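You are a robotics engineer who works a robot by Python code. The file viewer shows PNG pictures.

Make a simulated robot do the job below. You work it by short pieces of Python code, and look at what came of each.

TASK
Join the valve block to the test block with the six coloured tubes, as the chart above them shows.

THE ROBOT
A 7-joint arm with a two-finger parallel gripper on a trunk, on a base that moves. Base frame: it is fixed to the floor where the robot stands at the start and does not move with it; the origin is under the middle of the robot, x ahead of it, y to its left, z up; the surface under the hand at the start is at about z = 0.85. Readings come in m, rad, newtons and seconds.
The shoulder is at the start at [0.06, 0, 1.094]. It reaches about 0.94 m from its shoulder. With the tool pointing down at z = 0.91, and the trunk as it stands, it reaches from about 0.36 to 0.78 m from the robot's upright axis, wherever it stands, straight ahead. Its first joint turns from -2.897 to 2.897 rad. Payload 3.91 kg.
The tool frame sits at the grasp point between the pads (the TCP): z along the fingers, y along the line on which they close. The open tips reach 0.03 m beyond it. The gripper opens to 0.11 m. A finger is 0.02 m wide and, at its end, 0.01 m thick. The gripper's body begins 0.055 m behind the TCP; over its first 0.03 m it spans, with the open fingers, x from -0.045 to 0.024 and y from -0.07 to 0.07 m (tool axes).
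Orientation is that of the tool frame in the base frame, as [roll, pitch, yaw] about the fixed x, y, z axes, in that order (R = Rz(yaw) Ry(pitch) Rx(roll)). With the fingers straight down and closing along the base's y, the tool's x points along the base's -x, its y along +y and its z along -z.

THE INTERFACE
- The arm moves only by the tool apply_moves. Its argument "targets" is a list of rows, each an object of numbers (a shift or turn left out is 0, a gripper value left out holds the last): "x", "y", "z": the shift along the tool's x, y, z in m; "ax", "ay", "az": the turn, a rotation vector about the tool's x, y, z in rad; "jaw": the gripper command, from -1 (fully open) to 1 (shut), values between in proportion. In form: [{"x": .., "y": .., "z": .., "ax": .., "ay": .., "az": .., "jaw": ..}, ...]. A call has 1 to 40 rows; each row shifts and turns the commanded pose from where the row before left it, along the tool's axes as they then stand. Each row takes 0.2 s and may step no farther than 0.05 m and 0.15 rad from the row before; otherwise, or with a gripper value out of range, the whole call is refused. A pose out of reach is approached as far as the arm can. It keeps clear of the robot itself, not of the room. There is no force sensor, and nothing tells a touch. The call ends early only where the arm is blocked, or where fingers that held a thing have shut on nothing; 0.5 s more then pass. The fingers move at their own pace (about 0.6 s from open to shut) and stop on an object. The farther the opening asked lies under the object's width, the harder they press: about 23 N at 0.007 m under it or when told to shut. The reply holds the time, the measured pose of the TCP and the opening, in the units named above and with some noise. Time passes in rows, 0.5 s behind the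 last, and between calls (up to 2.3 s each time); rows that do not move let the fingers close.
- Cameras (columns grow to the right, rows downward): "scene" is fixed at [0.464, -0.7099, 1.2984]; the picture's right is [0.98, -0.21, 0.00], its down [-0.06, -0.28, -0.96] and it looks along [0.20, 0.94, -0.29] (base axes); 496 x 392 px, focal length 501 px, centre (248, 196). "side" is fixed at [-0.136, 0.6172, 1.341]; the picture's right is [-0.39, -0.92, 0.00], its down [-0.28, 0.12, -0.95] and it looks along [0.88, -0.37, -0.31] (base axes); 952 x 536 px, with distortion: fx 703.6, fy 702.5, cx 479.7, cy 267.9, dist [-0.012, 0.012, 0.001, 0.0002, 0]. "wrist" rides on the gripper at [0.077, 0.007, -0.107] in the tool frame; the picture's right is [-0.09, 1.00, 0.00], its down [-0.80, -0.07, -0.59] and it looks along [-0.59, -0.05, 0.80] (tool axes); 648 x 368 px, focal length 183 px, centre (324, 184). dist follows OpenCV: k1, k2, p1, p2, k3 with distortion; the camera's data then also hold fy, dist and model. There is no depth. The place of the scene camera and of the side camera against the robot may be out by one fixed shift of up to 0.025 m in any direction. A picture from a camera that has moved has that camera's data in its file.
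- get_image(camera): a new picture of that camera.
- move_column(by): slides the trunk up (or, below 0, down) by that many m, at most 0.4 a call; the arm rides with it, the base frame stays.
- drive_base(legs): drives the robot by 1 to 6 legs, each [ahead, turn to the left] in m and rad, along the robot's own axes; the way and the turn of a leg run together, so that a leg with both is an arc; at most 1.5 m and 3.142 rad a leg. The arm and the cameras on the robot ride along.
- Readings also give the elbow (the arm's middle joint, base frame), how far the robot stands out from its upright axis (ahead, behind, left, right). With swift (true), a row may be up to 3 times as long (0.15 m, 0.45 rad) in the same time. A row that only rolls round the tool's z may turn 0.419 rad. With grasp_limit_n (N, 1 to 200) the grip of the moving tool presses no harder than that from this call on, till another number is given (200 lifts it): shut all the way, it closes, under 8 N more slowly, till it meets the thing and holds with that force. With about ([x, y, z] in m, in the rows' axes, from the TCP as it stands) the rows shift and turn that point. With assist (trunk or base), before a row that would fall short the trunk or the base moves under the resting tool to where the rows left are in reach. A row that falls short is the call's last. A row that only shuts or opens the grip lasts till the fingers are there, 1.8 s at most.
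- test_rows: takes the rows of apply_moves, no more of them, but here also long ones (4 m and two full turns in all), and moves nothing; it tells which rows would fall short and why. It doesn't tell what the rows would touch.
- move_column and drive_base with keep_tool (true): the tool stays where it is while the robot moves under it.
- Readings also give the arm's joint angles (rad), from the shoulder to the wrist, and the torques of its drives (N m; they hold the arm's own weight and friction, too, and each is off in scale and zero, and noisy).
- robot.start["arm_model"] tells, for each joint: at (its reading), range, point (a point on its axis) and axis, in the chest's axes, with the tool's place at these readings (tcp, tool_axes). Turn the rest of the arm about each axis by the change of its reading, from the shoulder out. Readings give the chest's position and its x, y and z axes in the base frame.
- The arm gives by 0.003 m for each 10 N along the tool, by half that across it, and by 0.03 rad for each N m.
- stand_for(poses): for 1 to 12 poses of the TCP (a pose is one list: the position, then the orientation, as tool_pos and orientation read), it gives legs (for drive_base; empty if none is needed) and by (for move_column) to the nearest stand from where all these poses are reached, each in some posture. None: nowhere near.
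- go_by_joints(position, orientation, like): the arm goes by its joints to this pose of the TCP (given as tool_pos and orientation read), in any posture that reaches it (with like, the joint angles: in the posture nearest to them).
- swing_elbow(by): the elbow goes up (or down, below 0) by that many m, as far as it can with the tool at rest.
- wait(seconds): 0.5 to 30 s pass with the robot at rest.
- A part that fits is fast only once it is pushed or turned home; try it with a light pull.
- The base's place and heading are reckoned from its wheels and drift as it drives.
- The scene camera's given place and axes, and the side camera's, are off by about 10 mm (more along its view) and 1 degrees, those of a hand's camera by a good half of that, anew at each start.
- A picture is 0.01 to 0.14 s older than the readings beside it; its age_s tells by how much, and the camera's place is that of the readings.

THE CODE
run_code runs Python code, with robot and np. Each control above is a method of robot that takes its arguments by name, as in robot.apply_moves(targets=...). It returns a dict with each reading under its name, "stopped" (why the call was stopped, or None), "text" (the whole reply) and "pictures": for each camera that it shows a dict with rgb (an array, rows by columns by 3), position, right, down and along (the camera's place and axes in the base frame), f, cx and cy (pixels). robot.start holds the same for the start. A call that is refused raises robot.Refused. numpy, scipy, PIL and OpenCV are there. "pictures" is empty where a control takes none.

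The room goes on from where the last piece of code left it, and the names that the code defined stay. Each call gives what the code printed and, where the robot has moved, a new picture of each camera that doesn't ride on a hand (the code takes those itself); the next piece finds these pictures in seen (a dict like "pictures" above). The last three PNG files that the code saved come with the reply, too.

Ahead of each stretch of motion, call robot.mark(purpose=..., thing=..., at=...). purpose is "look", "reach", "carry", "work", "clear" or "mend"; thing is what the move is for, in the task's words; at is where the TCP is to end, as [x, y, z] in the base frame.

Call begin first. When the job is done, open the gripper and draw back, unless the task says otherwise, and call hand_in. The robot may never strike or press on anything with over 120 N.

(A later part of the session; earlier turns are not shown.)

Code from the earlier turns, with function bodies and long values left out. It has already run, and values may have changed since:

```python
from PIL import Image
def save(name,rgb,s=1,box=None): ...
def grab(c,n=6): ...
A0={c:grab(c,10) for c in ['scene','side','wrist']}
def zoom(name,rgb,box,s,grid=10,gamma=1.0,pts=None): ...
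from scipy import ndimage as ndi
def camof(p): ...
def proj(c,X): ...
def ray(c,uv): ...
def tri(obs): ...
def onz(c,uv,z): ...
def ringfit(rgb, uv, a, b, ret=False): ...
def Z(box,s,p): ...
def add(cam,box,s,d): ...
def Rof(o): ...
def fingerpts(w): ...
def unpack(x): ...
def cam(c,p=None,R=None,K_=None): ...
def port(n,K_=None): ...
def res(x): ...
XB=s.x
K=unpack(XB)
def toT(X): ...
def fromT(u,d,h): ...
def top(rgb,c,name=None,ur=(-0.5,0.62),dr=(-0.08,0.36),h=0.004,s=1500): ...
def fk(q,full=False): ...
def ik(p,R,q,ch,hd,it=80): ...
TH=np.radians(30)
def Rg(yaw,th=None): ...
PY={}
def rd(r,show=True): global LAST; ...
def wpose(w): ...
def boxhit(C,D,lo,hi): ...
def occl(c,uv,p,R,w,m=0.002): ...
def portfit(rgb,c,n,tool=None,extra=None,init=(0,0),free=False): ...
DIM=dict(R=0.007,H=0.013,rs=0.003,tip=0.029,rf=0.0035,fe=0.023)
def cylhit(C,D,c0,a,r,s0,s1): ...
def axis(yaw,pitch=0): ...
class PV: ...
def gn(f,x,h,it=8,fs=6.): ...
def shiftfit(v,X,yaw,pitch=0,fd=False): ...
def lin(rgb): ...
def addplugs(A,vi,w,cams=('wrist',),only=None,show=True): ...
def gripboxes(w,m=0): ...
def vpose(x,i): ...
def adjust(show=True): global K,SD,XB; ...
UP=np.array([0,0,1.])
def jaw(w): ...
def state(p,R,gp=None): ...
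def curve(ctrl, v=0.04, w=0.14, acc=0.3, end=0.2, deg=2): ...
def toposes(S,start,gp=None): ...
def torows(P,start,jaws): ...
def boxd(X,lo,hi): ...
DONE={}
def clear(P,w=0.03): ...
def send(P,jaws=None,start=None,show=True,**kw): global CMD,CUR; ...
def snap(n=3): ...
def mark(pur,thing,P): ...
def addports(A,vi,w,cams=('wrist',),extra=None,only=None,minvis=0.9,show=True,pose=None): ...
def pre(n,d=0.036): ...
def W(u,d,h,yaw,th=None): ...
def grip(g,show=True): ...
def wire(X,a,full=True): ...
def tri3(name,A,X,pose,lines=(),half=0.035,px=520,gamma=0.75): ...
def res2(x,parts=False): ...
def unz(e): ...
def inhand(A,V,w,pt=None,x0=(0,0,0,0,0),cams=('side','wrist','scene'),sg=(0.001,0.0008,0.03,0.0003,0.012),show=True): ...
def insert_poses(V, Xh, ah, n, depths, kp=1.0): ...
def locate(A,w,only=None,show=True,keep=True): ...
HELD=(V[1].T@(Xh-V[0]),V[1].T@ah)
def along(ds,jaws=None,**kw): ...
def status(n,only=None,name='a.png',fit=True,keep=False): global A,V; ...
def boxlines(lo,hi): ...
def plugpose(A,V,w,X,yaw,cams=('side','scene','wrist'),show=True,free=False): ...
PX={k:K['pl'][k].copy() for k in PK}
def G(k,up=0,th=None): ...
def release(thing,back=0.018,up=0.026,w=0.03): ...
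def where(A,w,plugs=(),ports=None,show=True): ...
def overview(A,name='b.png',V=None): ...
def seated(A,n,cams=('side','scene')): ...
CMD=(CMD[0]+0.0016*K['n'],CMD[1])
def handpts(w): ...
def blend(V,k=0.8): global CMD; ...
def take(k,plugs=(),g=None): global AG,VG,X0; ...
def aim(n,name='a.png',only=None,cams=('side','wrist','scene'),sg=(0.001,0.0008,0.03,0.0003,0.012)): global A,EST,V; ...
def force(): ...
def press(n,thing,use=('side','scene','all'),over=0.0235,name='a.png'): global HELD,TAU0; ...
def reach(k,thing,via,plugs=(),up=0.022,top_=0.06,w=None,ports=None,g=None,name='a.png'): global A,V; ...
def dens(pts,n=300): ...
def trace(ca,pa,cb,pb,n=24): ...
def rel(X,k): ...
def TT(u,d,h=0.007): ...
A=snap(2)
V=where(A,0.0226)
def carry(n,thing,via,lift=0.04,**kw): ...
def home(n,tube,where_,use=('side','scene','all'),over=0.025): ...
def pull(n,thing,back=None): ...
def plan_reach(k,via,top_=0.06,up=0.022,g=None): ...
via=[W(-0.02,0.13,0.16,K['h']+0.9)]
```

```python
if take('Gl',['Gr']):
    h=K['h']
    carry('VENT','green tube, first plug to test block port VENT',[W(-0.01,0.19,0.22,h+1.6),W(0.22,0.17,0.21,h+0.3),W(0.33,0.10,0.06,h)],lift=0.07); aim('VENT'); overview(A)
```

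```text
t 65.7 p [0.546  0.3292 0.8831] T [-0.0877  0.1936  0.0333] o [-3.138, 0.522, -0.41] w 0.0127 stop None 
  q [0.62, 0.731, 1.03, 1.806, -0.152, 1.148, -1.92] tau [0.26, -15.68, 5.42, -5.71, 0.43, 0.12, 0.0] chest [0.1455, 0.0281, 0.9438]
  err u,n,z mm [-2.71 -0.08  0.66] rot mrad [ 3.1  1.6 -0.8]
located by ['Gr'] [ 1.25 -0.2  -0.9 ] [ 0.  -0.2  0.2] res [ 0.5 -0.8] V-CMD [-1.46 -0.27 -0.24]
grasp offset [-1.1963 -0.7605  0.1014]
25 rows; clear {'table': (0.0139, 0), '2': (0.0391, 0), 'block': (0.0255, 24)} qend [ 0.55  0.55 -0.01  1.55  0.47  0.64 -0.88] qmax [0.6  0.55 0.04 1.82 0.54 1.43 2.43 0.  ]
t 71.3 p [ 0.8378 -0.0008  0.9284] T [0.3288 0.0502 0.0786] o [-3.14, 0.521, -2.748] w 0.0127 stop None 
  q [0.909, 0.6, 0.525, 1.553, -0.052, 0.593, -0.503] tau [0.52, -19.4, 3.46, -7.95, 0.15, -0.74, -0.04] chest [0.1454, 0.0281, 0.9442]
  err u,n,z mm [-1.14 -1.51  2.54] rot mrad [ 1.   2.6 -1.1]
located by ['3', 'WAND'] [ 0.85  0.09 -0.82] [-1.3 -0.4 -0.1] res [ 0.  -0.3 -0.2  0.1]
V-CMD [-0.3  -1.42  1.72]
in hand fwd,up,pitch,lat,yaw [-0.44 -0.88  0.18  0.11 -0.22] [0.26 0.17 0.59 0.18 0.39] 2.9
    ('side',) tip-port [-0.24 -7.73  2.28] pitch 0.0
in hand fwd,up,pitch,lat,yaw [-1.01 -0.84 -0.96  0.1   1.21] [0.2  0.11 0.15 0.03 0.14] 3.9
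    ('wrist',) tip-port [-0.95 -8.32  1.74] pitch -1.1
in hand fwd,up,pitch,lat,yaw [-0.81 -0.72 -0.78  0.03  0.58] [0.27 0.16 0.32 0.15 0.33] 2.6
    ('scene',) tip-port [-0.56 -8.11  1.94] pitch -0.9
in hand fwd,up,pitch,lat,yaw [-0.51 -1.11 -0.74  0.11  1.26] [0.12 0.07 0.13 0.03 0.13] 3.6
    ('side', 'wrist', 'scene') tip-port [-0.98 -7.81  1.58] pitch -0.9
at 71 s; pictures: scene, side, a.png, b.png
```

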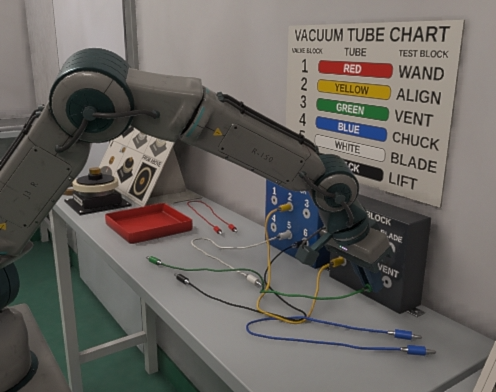

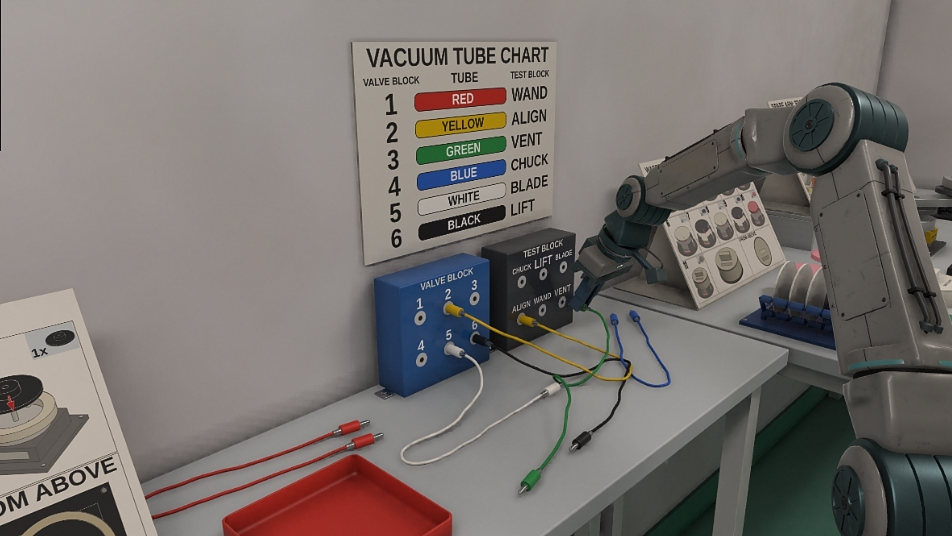

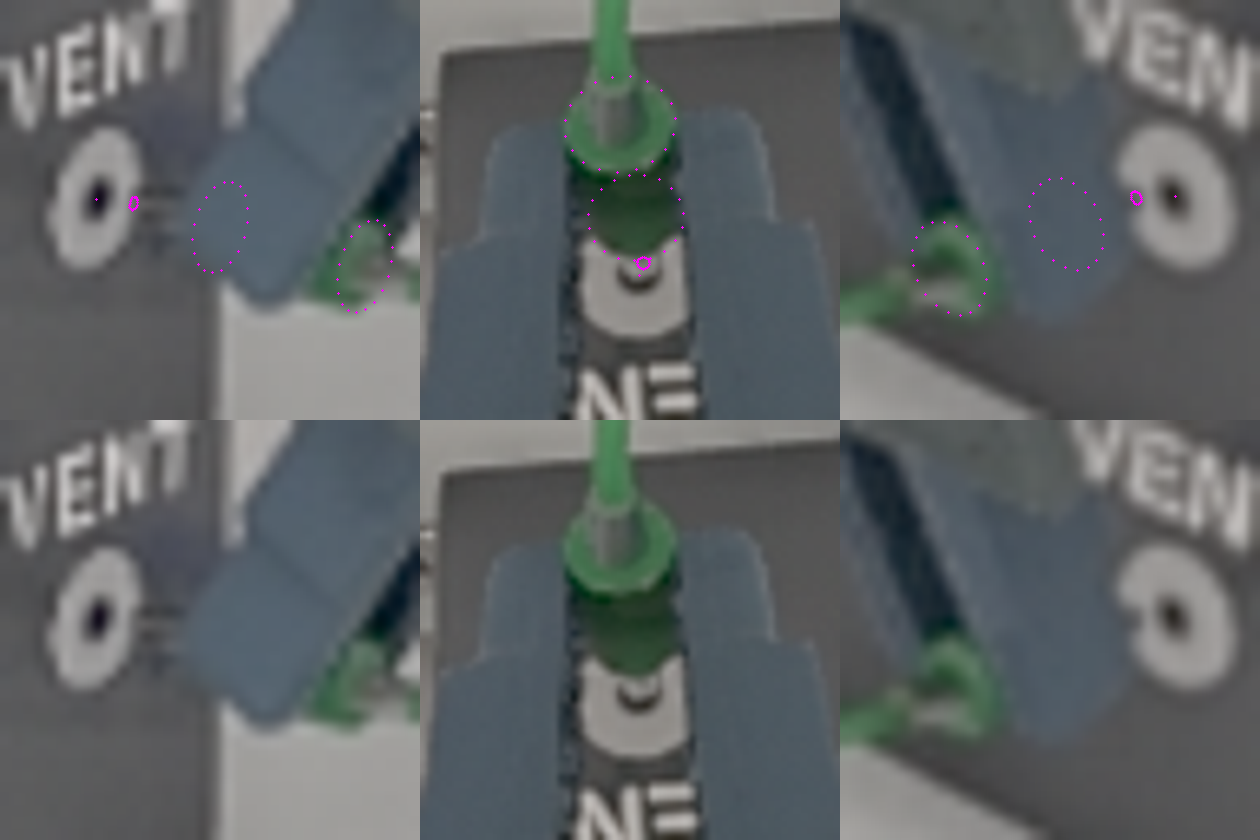

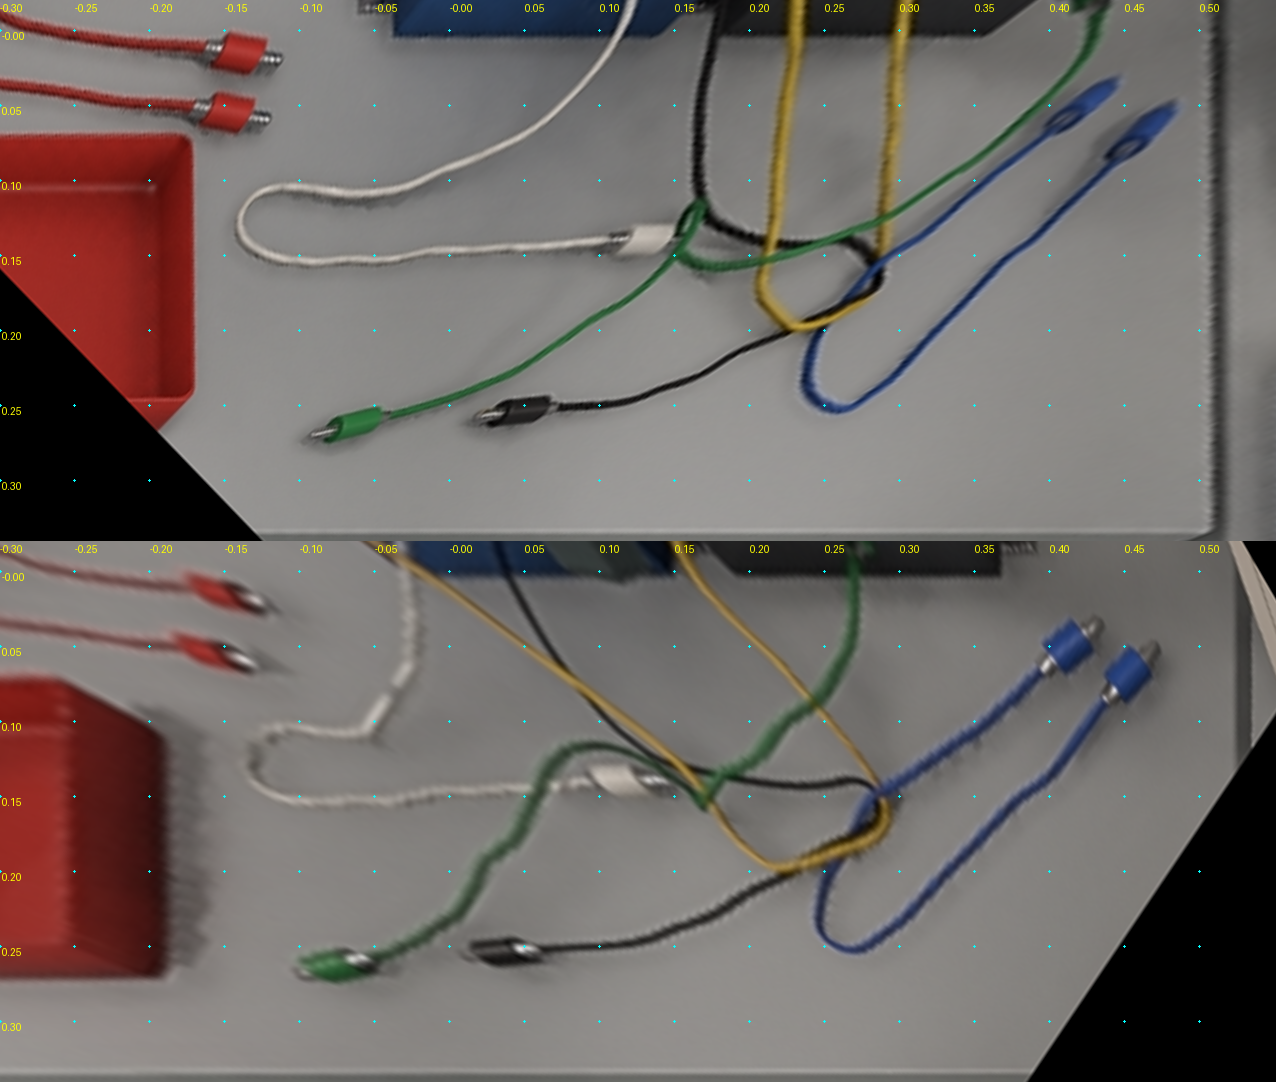

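```python
home('VENT','green','test block port VENT')
zoom('a.png',A['scene']['rgb'],(135,190,400,355),6,20,gamma=0.8)
zoom('b.png',A['side']['rgb'],(390,285,690,505),5,20,gamma=0.8)
```

```text
t 73.3 p [0.8609 0.0087 0.9259] T [0.3289 0.0252 0.0761] o [3.131, 0.511, -2.759] w 0.0127 stop None 
  q [0.84, 0.66, 0.489, 1.445, -0.075, 0.646, -0.463] tau [-4.22, -21.53, 5.93, -13.84, 0.71, -5.4, 0.18] chest [0.1428, 0.0278, 0.9452]
  err u,n,z mm [-0.97 -7.72  0.7 ] rot mrad [-12.7  20.5   1.8]
force 22.8
located by ['WAND'] [ 1.21 -0.11 -0.69] [-0.4 -0.1 -0.2] res [-0.3 -0.1]
tip by hand [-0.27 16.63 -0.84]
in hand fwd,up,pitch,lat,yaw [-0.13 -0.95  0.23 -0.28 -0.81] [0.13 0.11 0.34 0.06 0.23] 5.4
tip by fit [ 0.77 17.08 -0.56]
t 74.1 p [0.8596 0.008  0.925 ] T [0.329  0.0267 0.0752] o [3.141, 0.53, -2.758] w 0.0127 stop None 
  q [0.855, 0.646, 0.496, 1.477, -0.066, 0.607, -0.469] tau [-0.28, -20.26, 4.14, -7.91, 0.29, -0.97, 0.0] chest [0.1462, 0.0279, 0.944]
  err u,n,z mm [-0.82  1.64 -0.2 ] rot mrad [-3.2  1.5  0.9]
force 1.4
located by ['WAND'] [ 0.8   0.2  -0.07] [-0.1 -0.1 -0.2] res [-0.2  0. ]
tip by hand [-0.13 15.97 -0.32]
at 74 s; pictures: scene, side, a.png, b.png
```

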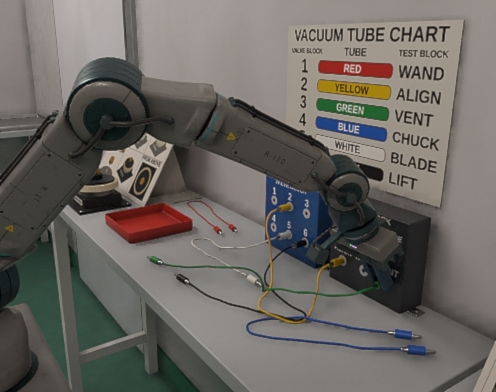

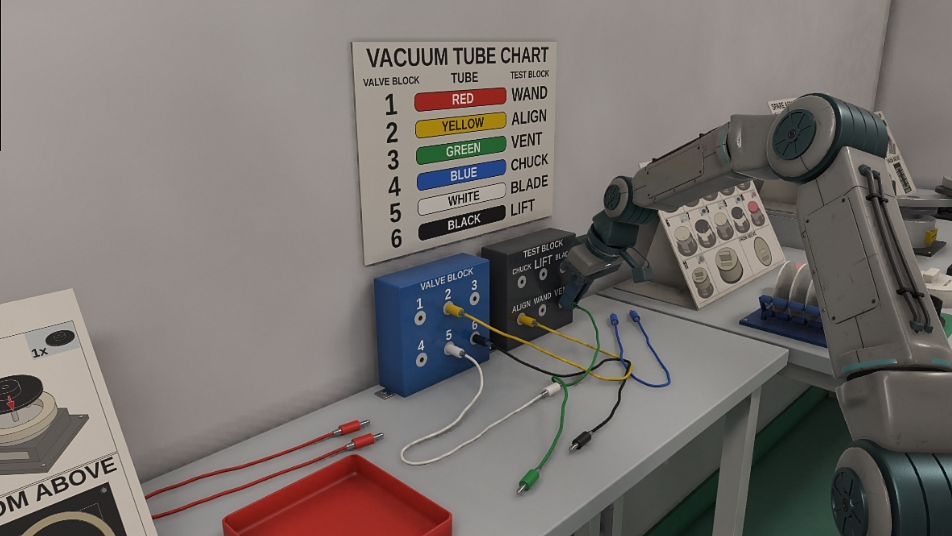

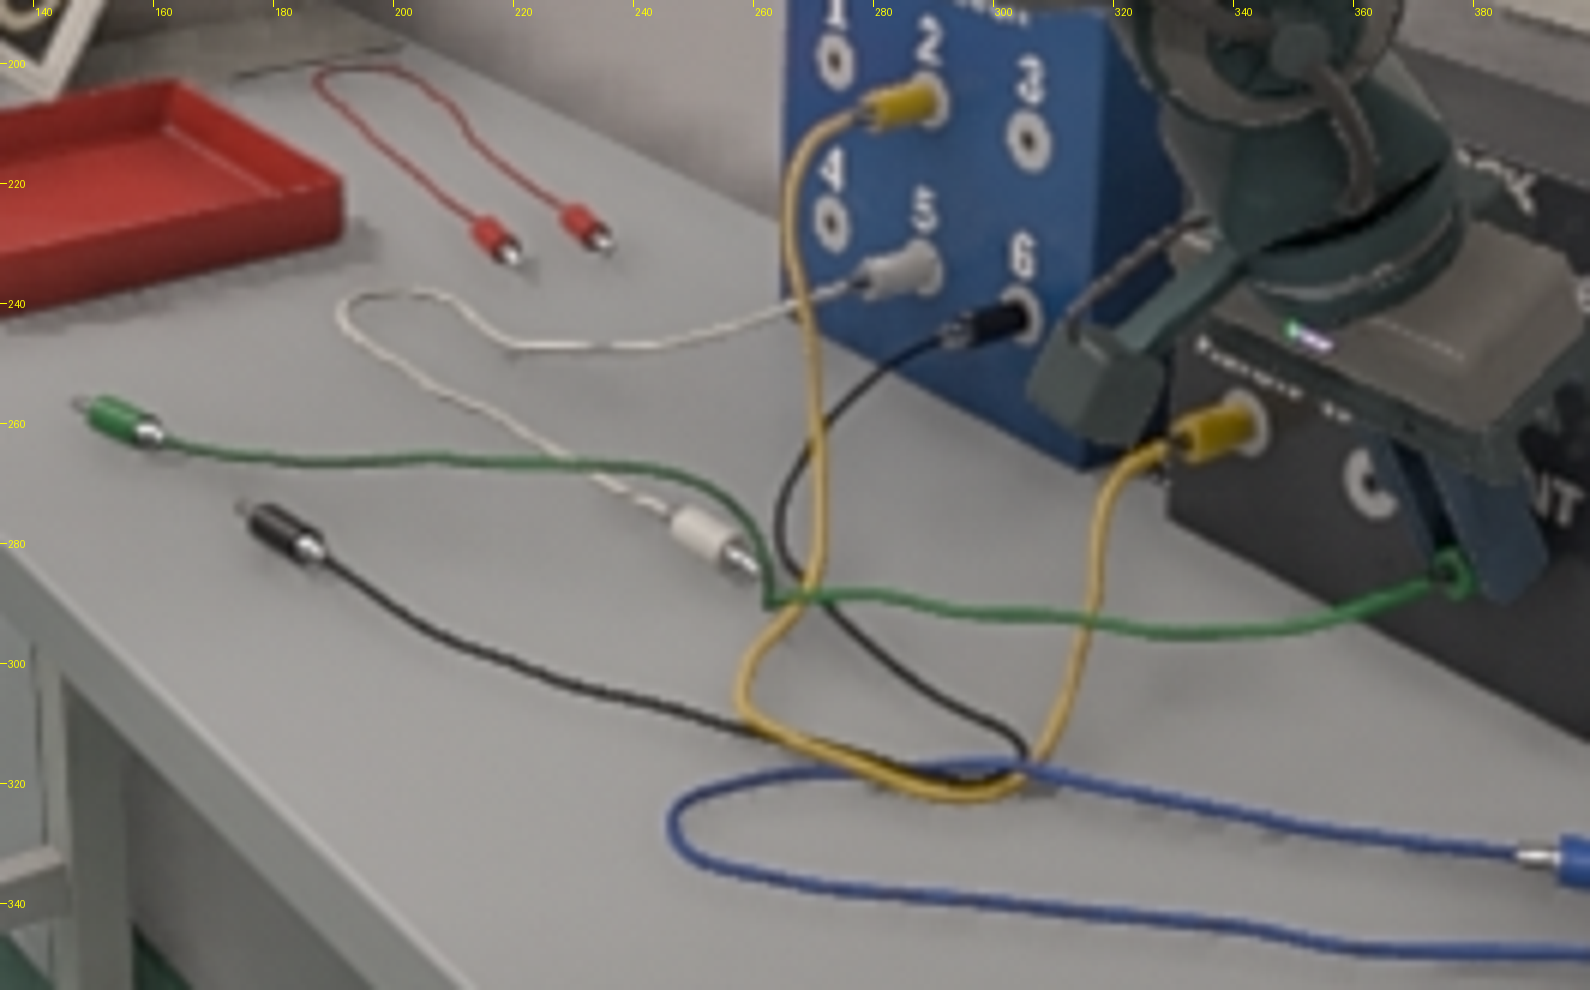

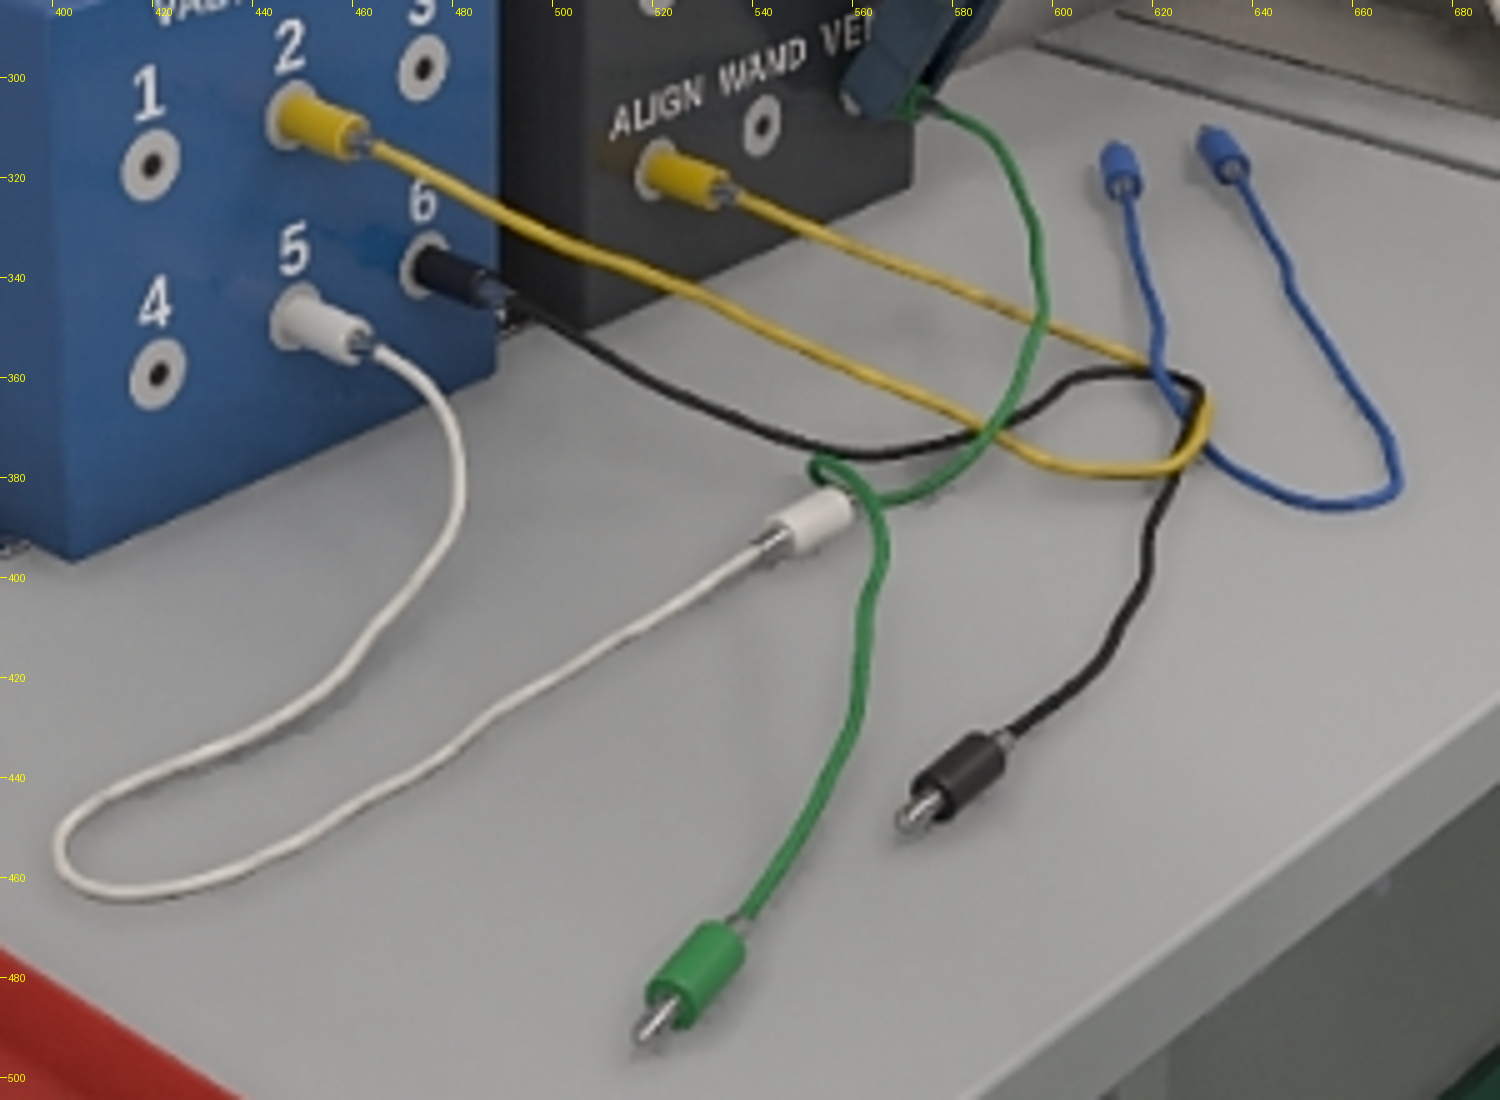

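```python
def depth_fixed(A,n,cams=('side','scene')):
    p,R=V; Xh,ah=p+R@HELD[0],R@HELD[1]; out=[]
    for c in cams:
        v=PV(lin(A[c]['rgb']),K[c],Xh,ah,(p,R,0.0137),n)
        def f(x):
            d=x[0]*K['n']+x[1]*UP; v.tf=occl(v.c,v.UV,p+d,R,0.0137,m=-0.0003); return v.res(Xh+d,ah,dict(DIM,tip=0.014))
        x,rms,sg=gn(f,[0,0],np.array([2e-4,2e-4]),6); out.append(((Xh+0.029*ah-port(n))@K['n']+x[0])*1e3)
    print('depth by fixed cameras',np.round(out,2)); return np.array(out)
depth_fixed(A,'VENT')
along([-0.001,-0.0022]); print('force',force()); status('VENT',name=None,fit=False); depth_fixed(A,'VENT')
```

```text
depth by fixed cameras [17.1  16.57]
t 74.8 p [0.8591 0.0081 0.9245] T [0.3287 0.0271 0.0747] o [-3.136, 0.542, -2.756] w 0.0127 stop None 
  q [0.86, 0.639, 0.501, 1.494, -0.063, 0.585, -0.473] tau [1.0, -19.8, 2.33, -5.47, 0.0, 1.06, 0.03] chest [0.1466, 0.0279, 0.944]
  err u,n,z mm [-1.11  3.42 -0.7 ] rot mrad [  1.9 -10.5  -0.8]
force -8.7
located by ['WAND'] [0.81 0.31 0.11] [-0.1 -0.1 -0.2] res [-0.2  0.1]
tip by hand [-0.22 15.97 -0.13]
depth by fixed cameras [16.81 15.97]
at 75 s; pictures: scene, side
```

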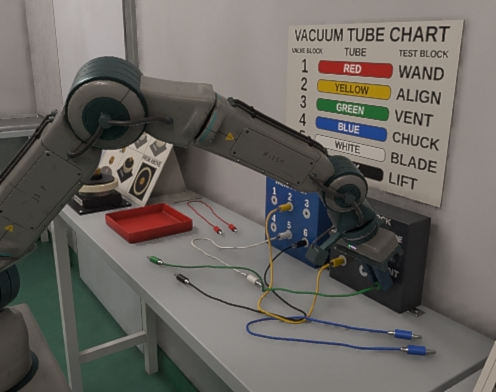

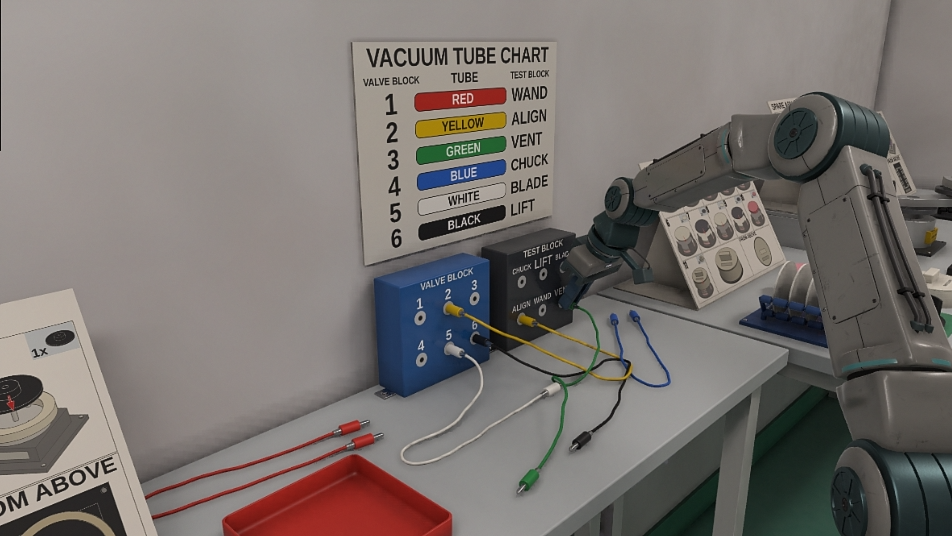

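```python
DONE['VENT']='green'
def trace(ca,pa,cb,pb,n=250,step=0.01):
    a=dens(pa,n);b=dens(pb,n); da=ray(ca,a);db=ray(cb,b)
    nn=np.cross(da[:,None],db[None]); D=(np.abs(nn@(cb['C']-ca['C']))/np.linalg.norm(nn,axis=-1)*1e3)**2+0.3
    Cc=np.full((n,n),np.inf); Cc[0,:]=D[0,:]+np.arange(n)*1.0; Cc[:,0]=D[:,0]+np.arange(n)*1.0
    for i in range(1,n):
        for j in range(1,n): Cc[i,j]=D[i,j]+min(Cc[i-1,j],Cc[i,j-1],Cc[i-1,j-1])
    e=[(Cc[n-1,j]+(n-1-j),n-1,j) for j in range(n)]+[(Cc[i,n-1]+(n-1-i),i,n-1) for i in range(n)]; _,i,j=min(e); path=[]
    while i>0 and j>0:
        path.append((i,j)); _,i,j=min((Cc[i-1,j],i-1,j),(Cc[i,j-1],i,j-1),(Cc[i-1,j-1],i-1,j-1))
    X=[]
    for i,j in path[::-1]:
        M1=np.eye(3)-np.outer(da[i],da[i]);M2=np.eye(3)-np.outer(db[j],db[j]); X.append(np.linalg.solve(M1+M2,M1@ca['C']+M2@cb['C']))
    X=ndi.gaussian_filter1d(np.array(X),3,axis=0,mode='nearest'); s=np.r_[0,np.cumsum(np.linalg.norm(np.diff(X,axis=0),axis=1))]
    return np.stack([np.interp(np.arange(0,s[-1],step),s,X[:,k]) for k in range(3)],-1)
PX['Wn'],PY['Wn']=plugpose(A,V,0.0127,PX['Wn'],PY['Wn'],('side','scene'))
S_=lambda L:[Z((390,285),5,p) for p in L]; C_=lambda L:[Z((135,190),6,p) for p in L]
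TG=trace(K['side'],S_([(748,913),(790,850),(830,780),(857,715),(862,650),(870,590),(882,550),(872,505),(845,474),(822,459),(814,468),(830,487),(880,500),(930,487),(975,452),(1010,405),(1035,345),(1042,300),(1035,230),(1010,160),(975,122),(935,105)]),
 K['scene'],C_([(163,440),(240,456),(330,462),(430,458),(540,462),(640,468),(700,485),(745,520),(767,570),(769,603),(810,597),(880,596),(950,610),(1050,617),(1170,633),(1280,627),(1370,603),(1430,582)]))
TY=trace(K['side'],S_([(372,147),(450,187),(550,240),(690,288),(800,343),(900,388),(990,430),(1050,462),(1120,471),(1180,460),(1207,415)]),
 K['scene'],C_([(860,117),(815,145),(795,190),(795,260),(812,350),(820,450),(819,550),(803,600),(760,650),(742,695),(765,730),(850,770),(950,797),(1010,785)]))
print(np.c_[toT(TG),rel(TG,'Wn')][10:36]); print(np.c_[toT(TY),rel(TY,'Wn')][::2])
def tubeclear(P,tubes,w=0.03):
    B=gripboxes(w)[:4]+[(np.array([-.024,-.059,-.103]),np.array([.024,.059,-.055])),(np.array([-.045,-.02,-.095]),np.array([-.024,.02,-.057])),(np.array([.072,-.012,-.14]),np.array([.108,.024,-.104]))]
    for nm,T in tubes.items():
        T=np.concatenate([T,(T[1:]+T[:-1])/2])
        print(nm,[int(round(1e3*(min(boxd((T-p)@R,lo,hi).min() for lo,hi in B)-0.002))) for p,R in P])
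tubeclear(toposes([G('Wn',u) for u in (0.08,0.06,0.05,0.04,0.03,0.02,0.01,0)],CMD),dict(g=TG,y=TY),0.026)
```

```text
plug ['side', 'scene'] T [0.1222 0.1428 0.0064] moved [0.13 0.3  0.  ] yaw -67.7 pitch [] rms 9.0
[[  0.05     0.2187   0.0269 -72.     -76.2     20.6   ]
 [  0.058    0.2131   0.0289 -63.9    -70.6     22.6   ]
 [  0.0665   0.2082   0.031  -55.5    -65.6     24.6   ]
 [  0.0752   0.2038   0.033  -46.8    -61.2     26.7   ]
 [  0.0837   0.1987   0.0345 -38.4    -56.      28.2   ]
 [  0.0913   0.1922   0.0353 -30.8    -49.6     28.9   ]
 [  0.0979   0.1848   0.0355 -24.1    -42.1     29.2   ]
 [  0.1037   0.1767   0.0352 -18.4    -34.      28.9   ]
 [  0.1091   0.1683   0.0344 -13.     -25.6     28.    ]
 [  0.1148   0.1602   0.0329  -7.3    -17.5     26.6   ]
 [  0.1207   0.1526   0.0304  -1.4     -9.8     24.    ]
 [  0.1258   0.1453   0.0259   3.6     -2.5     19.6   ]
 [  0.1306   0.1391   0.0197   8.4      3.7     13.3   ]
 [  0.1373   0.1358   0.0131  15.       7.       6.7   ]
 [  0.1449   0.1368   0.0069  22.7      6.       0.5   ]
 [  0.1526   0.1417   0.003   30.4      1.2     -3.4   ]
 [  0.1609   0.1472   0.0026  38.7     -4.3     -3.7   ]
 [  0.1685   0.1527   0.0059  46.3     -9.8     -0.5   ]
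 [  0.176    0.1573   0.0106  53.8    -14.4      4.2   ]
 [  0.1847   0.1591   0.015   62.6    -16.1      8.7   ]
 [  0.1933   0.1594   0.0202  71.1    -16.4     13.8   ]
 [  0.2018   0.1585   0.0253  79.7    -15.5     18.9   ]
 [  0.2107   0.1561   0.0293  88.5    -13.      22.9   ]
 [  0.2196   0.1521   0.0312  97.4     -9.1     24.9   ]
 [  0.2284   0.1474   0.0316 106.2     -4.2     25.3   ]
 [  0.237    0.1424   0.032  114.8      0.8     25.6   ]]
[[  0.0551   0.0364   0.1131 -67.5    106.1    106.7   ]
 [  0.0595   0.055    0.1079 -63.      87.5    101.6   ]
 [  0.0691   0.0699   0.0987 -53.4     72.7     92.3   ]
 [  0.0824   0.0811   0.0889 -40.      61.6     82.5   ]
 [  0.098    0.0903   0.0805 -24.4     52.3     74.1   ]
 [  0.1141   0.0985   0.0719  -8.3     44.2     65.5   ]
 [  0.1294   0.1065   0.0618   7.1     36.3     55.5   ]
 [  0.1437   0.1154   0.051   21.4     27.5     44.6   ]
 [  0.1579   0.1248   0.0406  35.7     18.1     34.3   ]
 [  0.1722   0.1352   0.0312  49.9      7.7     24.8   ]
 [  0.1851   0.1477   0.0225  62.9     -4.7     16.1   ]
 [  0.1932   0.164    0.0146  71.1    -21.       8.2   ]
 [  0.2004   0.1819   0.0098  78.3    -38.9      3.4   ]
 [  0.2145   0.1957   0.0088  92.5    -52.7      2.4   ]
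 [  0.2334   0.1987   0.0063 111.4    -55.5     -0.1   ]
 [  0.2516   0.1925   0.0038 129.6    -49.3     -2.6   ]
 [  0.2696   0.184    0.0029 147.5    -40.7     -3.4   ]]
g [46, 26, 17, 7, -2, -6, -6, -5]
y [21, 13, 9, 9, 11, 6, 1, -2]
at 75 s; pictures: none, as the robot has not moved
```

```python
h=K['h']
PX['Gr'],PY['Gr']=plugpose(A,V,0.0127,tri([(K['side'],S_([(697,975)])[0]),(K['scene'],C_([(123,421)])[0])])[0],h+np.radians(107),('side','scene'))
PX['Kn'],PY['Kn']=plugpose(A,V,0.0127,tri([(K['side'],S_([(958,776)])[0]),(K['scene'],C_([(283,533)])[0])])[0],h+np.radians(96),('side','scene'))
release('green tube, plug in VENT')
reach('Gr','green tube, second plug',[W(0.22,0.17,0.13,h+0.6)],top_=0.08)
for n in DONE: seated(A,n)
tri3('b.png',A,port('VENT')-0.013*K['n'],V,px=380)
```

```text
plug ['side', 'scene'] T [-0.0692  0.2637  0.0064] moved [-0.15  0.21  0.  ] yaw 127.0 pitch [] rms 6.7
plug ['side', 'scene'] T [0.0414 0.2566 0.0064] moved [0.2  0.27 0.  ] yaw 118.6 pitch [] rms 6.4
  err u,n,z mm [-0.36  1.17 -0.4 ] rot mrad [-0.9 -5.5  1.2]
19 rows; clear {'block': (0.0318, 0), 'VENT': (0.0193, 0), 'table': (0.0239, 18)} qend [ 0.01  0.21  0.01  2.17  0.61  1.01 -2.23] qmax [0.59 0.5  0.05 2.17 0.62 1.12 2.23 0.  ]
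t 80.4 p [0.4974 0.2736 0.9036] T [-0.0549  0.2598  0.0538] o [3.141, 0.523, -0.926] w 0.0298 stop None 
  q [1.044, 0.499, 1.26, 2.166, 0.063, 0.852, -1.684] tau [0.55, -10.23, 4.24, -5.84, 0.4, -0.04, 0.05] chest [0.145, 0.0274, 0.9446]
  err u,n,z mm [ 0.88  0.4  -0.84] rot mrad [0.  0.6 1.1]
located by ['Gr'] [-0.4   0.95  0.21] [ 0.2 -0.2 -0.1] res [-0.7  0.2] V-CMD [ 0.48  1.35 -0.63]
off [ 0.49  1.36 -0.64]
seat 5 W [('side', [0.1, -0.5]), ('scene', [0.1, -0.1])]
seat ALIGN Y [('scene', [0.3, -0.2])]
seat 6 K [('side', [-0.2, -0.7]), ('scene', [-0.7, -0.8])]
seat 2 yellow [('side', [-0.4, -0.8]), ('scene', [-1.3, -0.6])]
seat VENT green [('scene', [-0.4, -0.8])]
Traceback (most recent call last):
  File "code42", line 8, in <module>
    tri3('b.png',A,port('VENT')-0.013*K['n'],V,px=380)
    ~~~~^^^^^^^^^^^^^^^^^^^^^^^^^^^^^^^^^^^^^^^^^^^^^^
  File "code14", line 25, in tri3
    box=(int(uv[0])-h,int(uv[1])-h,int(uv[0])+h,int(uv[1])+h); s=px/(2*h); im=zoom(None,A[c]['rgb'],box,s,0,gamma); d=ImageDraw.Draw(im)
                                                                              ~~~~^^^^^^^^^^^^^^^^^^^^^^^^^^^^^^^^
  File "code2", line 21, in zoom
    im=Image.fromarray(a.astype(np.uint8)).crop(box)
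ValueError: Coordinate 'right' is less than 'left'
at 80 s; pictures: scene, side, a.png
```

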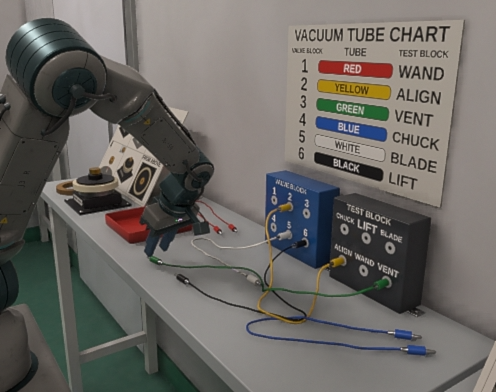

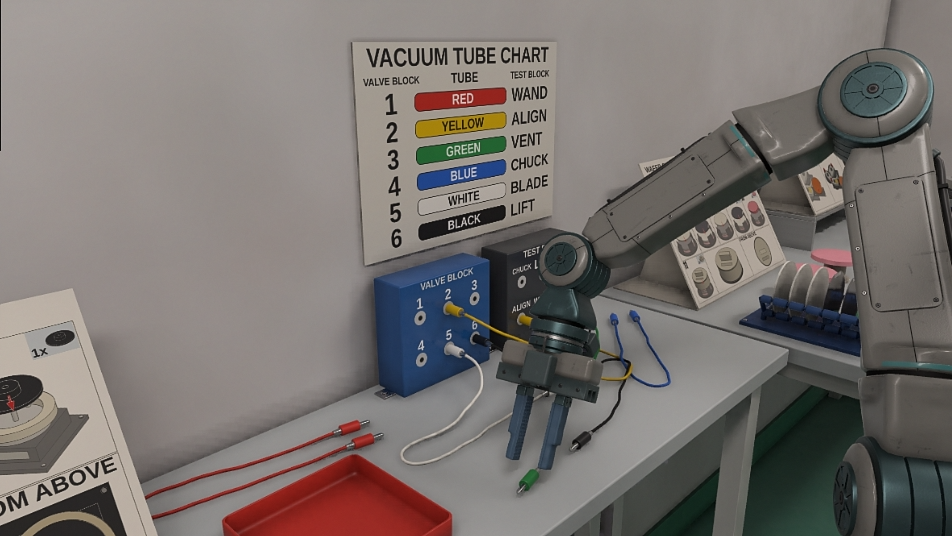

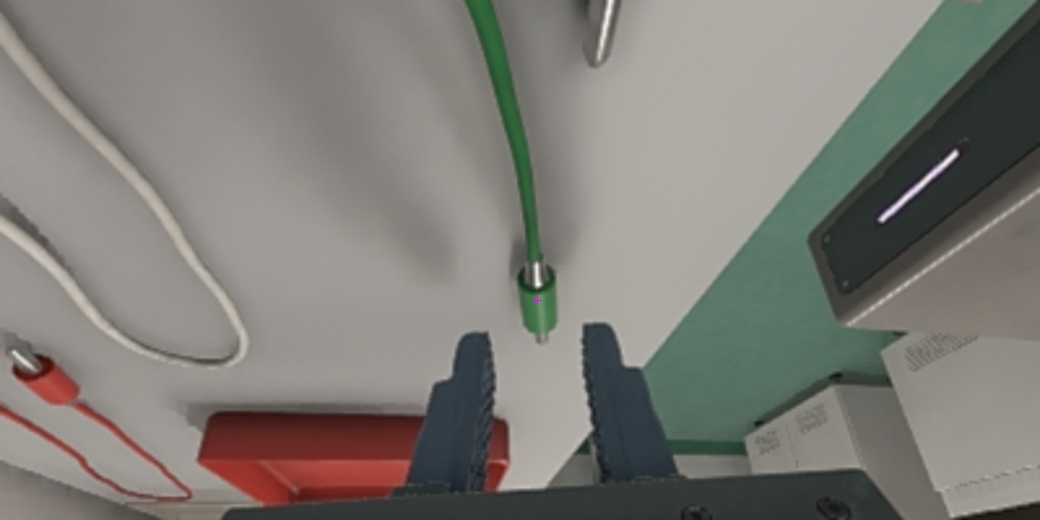

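```python
def seats(A,name='b.png',which=None,px=260):
    ns=which or list(DONE); o=Image.new('RGB',(px*len(ns),2*px))
    for i,n in enumerate(ns):
        for j,c in enumerate(['side','scene']):
            X=port(n)-0.012*K['n']; uv=proj(K[c],X); hh=int(0.024*K[c]['fx']/((X-K[c]['C'])@K[c]['R'][2]))+1
            box=(int(uv[0])-hh,int(uv[1])-hh,int(uv[0])+hh,int(uv[1])+hh); o.paste(zoom(None,A[c]['rgb'],box,px/(2*hh),0,0.75),(i*px,j*px))
    o.save(name)
seats(A)
plugpose(A,V,0.03,PX['Gr'],PY['Gr'],('side','scene'),free=True); plugpose(A,V,0.03,PX['Gr'],PY['Gr'],free=True)
plugpose(A0,vpose(XB,0),0.11,K['pl']['Gr'],np.radians(150),('side','scene'),free=True)
tri3('a.png',A,PX['Gr'],V,wire(PX['Gr'],axis(PY['Gr'])),px=400)
```

```text
plug ['side', 'scene'] T [-0.0692  0.2637  0.0063] moved [ 0.05 -0.01 -0.1 ] yaw 125.3 pitch [-1.2] rms 5.8
plug ['side', 'scene', 'wrist'] T [-0.0691  0.2638  0.0062] moved [ 0.15 -0.15 -0.16] yaw 126.6 pitch [-0.5] rms 6.9
plug ['side', 'scene'] T [-0.0665  0.2325  0.0062] moved [ 0.13  0.14 -0.18] yaw 149.5 pitch [-1.5] rms 6.5
at 80 s; pictures: b.png, a.png
```

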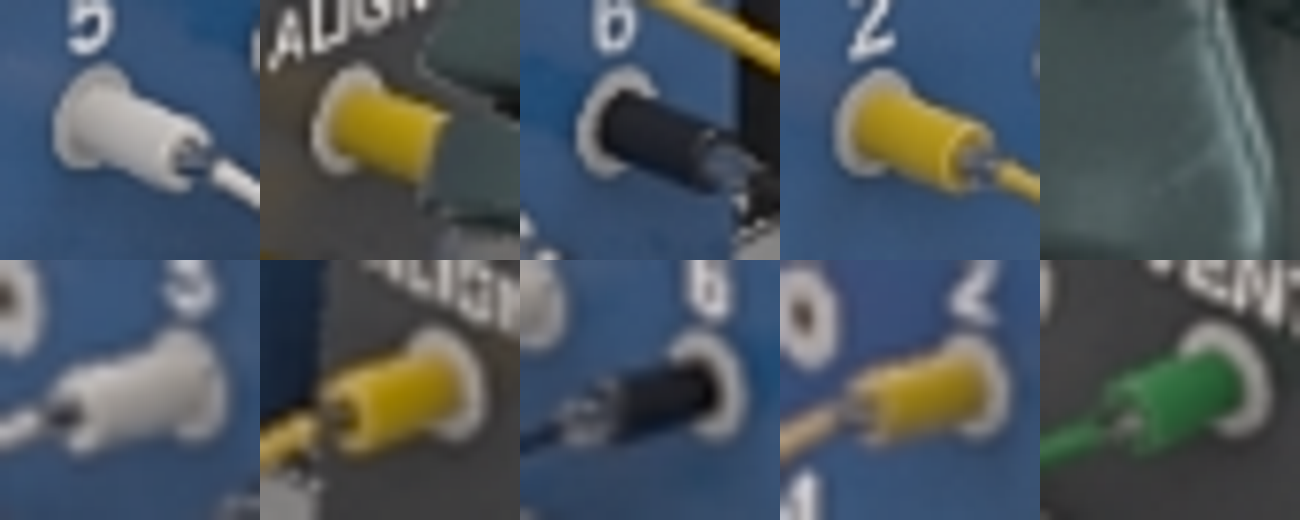

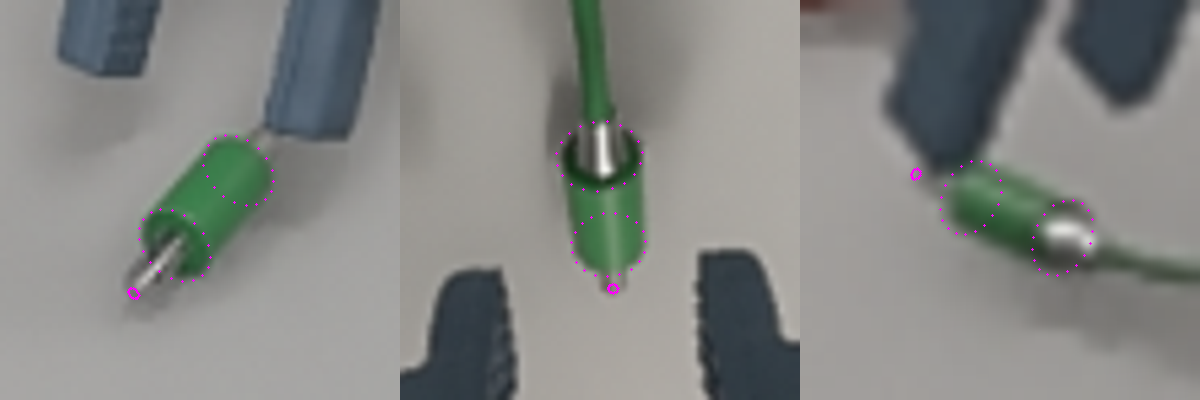

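```python
def G(k,up=0,th=None): return np.r_[PX[k][:2],0.857+up,PY[k],TH if th is None else th]
if take('Gr'):
    carry('3','green tube, second plug to valve block port 3',[W(0.06,0.22,0.15,h+1.3),W(0.16,0.14,0.145,h+0.8),W(0.115,0.07,0.118,h+0.1)],lift=0.06); aim('3'); overview(A)
```

```text
t 81.9 p [0.4967 0.2758 0.8825] T [-0.0572  0.2596  0.0327] o [-3.141, 0.522, -0.926] w 0.0123 stop None 
  q [0.998, 0.536, 1.211, 2.192, 0.031, 0.794, -1.679] tau [0.12, -11.11, 4.51, -5.87, 0.39, -0.01, 0.0] chest [0.1449, 0.0275, 0.9445]
  err u,n,z mm [-1.42  0.6   0.26] rot mrad [1.2 1.6 1.1]
located by [] [0. 0. 0.] [0. 0. 0.] res [] V-CMD [-1.42  0.6   0.26]
grasp offset [-1.1873 -1.0609  0.0916]
19 rows; clear {'table': (0.0131, 0), '2': (0.031, 18), 'block': (0.0255, 18)} qend [ 0.14  0.29 -0.01  1.76  0.14  0.58 -0.25] qmax [0.43 0.29 0.06 2.18 0.61 1.19 2.24 0.  ]
t 86.1 p [0.756  0.2019 0.9915] T [0.1102 0.0483 0.1417] o [-3.14, 0.529, -2.748] w 0.0123 stop None 
  q [0.609, 0.333, 0.576, 1.759, -0.225, 0.579, 0.04] tau [0.36, -14.55, 1.77, -8.09, -0.08, -0.76, 0.04] chest [0.145, 0.0275, 0.9445]
  err u,n,z mm [0.24 0.42 0.4 ] rot mrad [ 1.  -5.4 -1.1]
located by ['1', '4', 'CHUCK', 'LIFT', 'BLADE', 'WAND'] [-0.   -0.47  0.26] [-1.1 -0.4  0.6] res [-0.  -0.2  0.2  0.  -0.3 -0.1  0.2 -0.  -0.   0.2 -0.1  0.1]
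V-CMD [ 0.24 -0.05  0.66]
in hand fwd,up,pitch,lat,yaw [ 0.55 -0.55 -0.15 -0.04  0.54] [0.34 0.19 0.5  0.22 0.49] 4.0
    ('side',) tip-port [ 0.03 -5.18  2.03] pitch 0.1
in hand fwd,up,pitch,lat,yaw [ 0.34 -0.71 -0.75  0.25 -0.46] [0.26 0.16 0.23 0.04 0.14] 7.4
    ('wrist',) tip-port [ 0.25 -5.39  1.56] pitch -0.4
in hand fwd,up,pitch,lat,yaw [-0.27 -0.93  0.03 -0.12  0.  ] [0.4  0.22 0.54 0.24 0.54] 6.2
    ('scene',) tip-port [ 0.38 -6.    1.73] pitch 0.3
in hand fwd,up,pitch,lat,yaw [ 0.43 -0.74 -0.6   0.25 -0.24] [0.15 0.09 0.18 0.04 0.14] 6.7
    ('side', 'wrist', 'scene') tip-port [ 0.13 -5.29  1.61] pitch -0.3
at 86 s; pictures: scene, side, a.png, b.png
```

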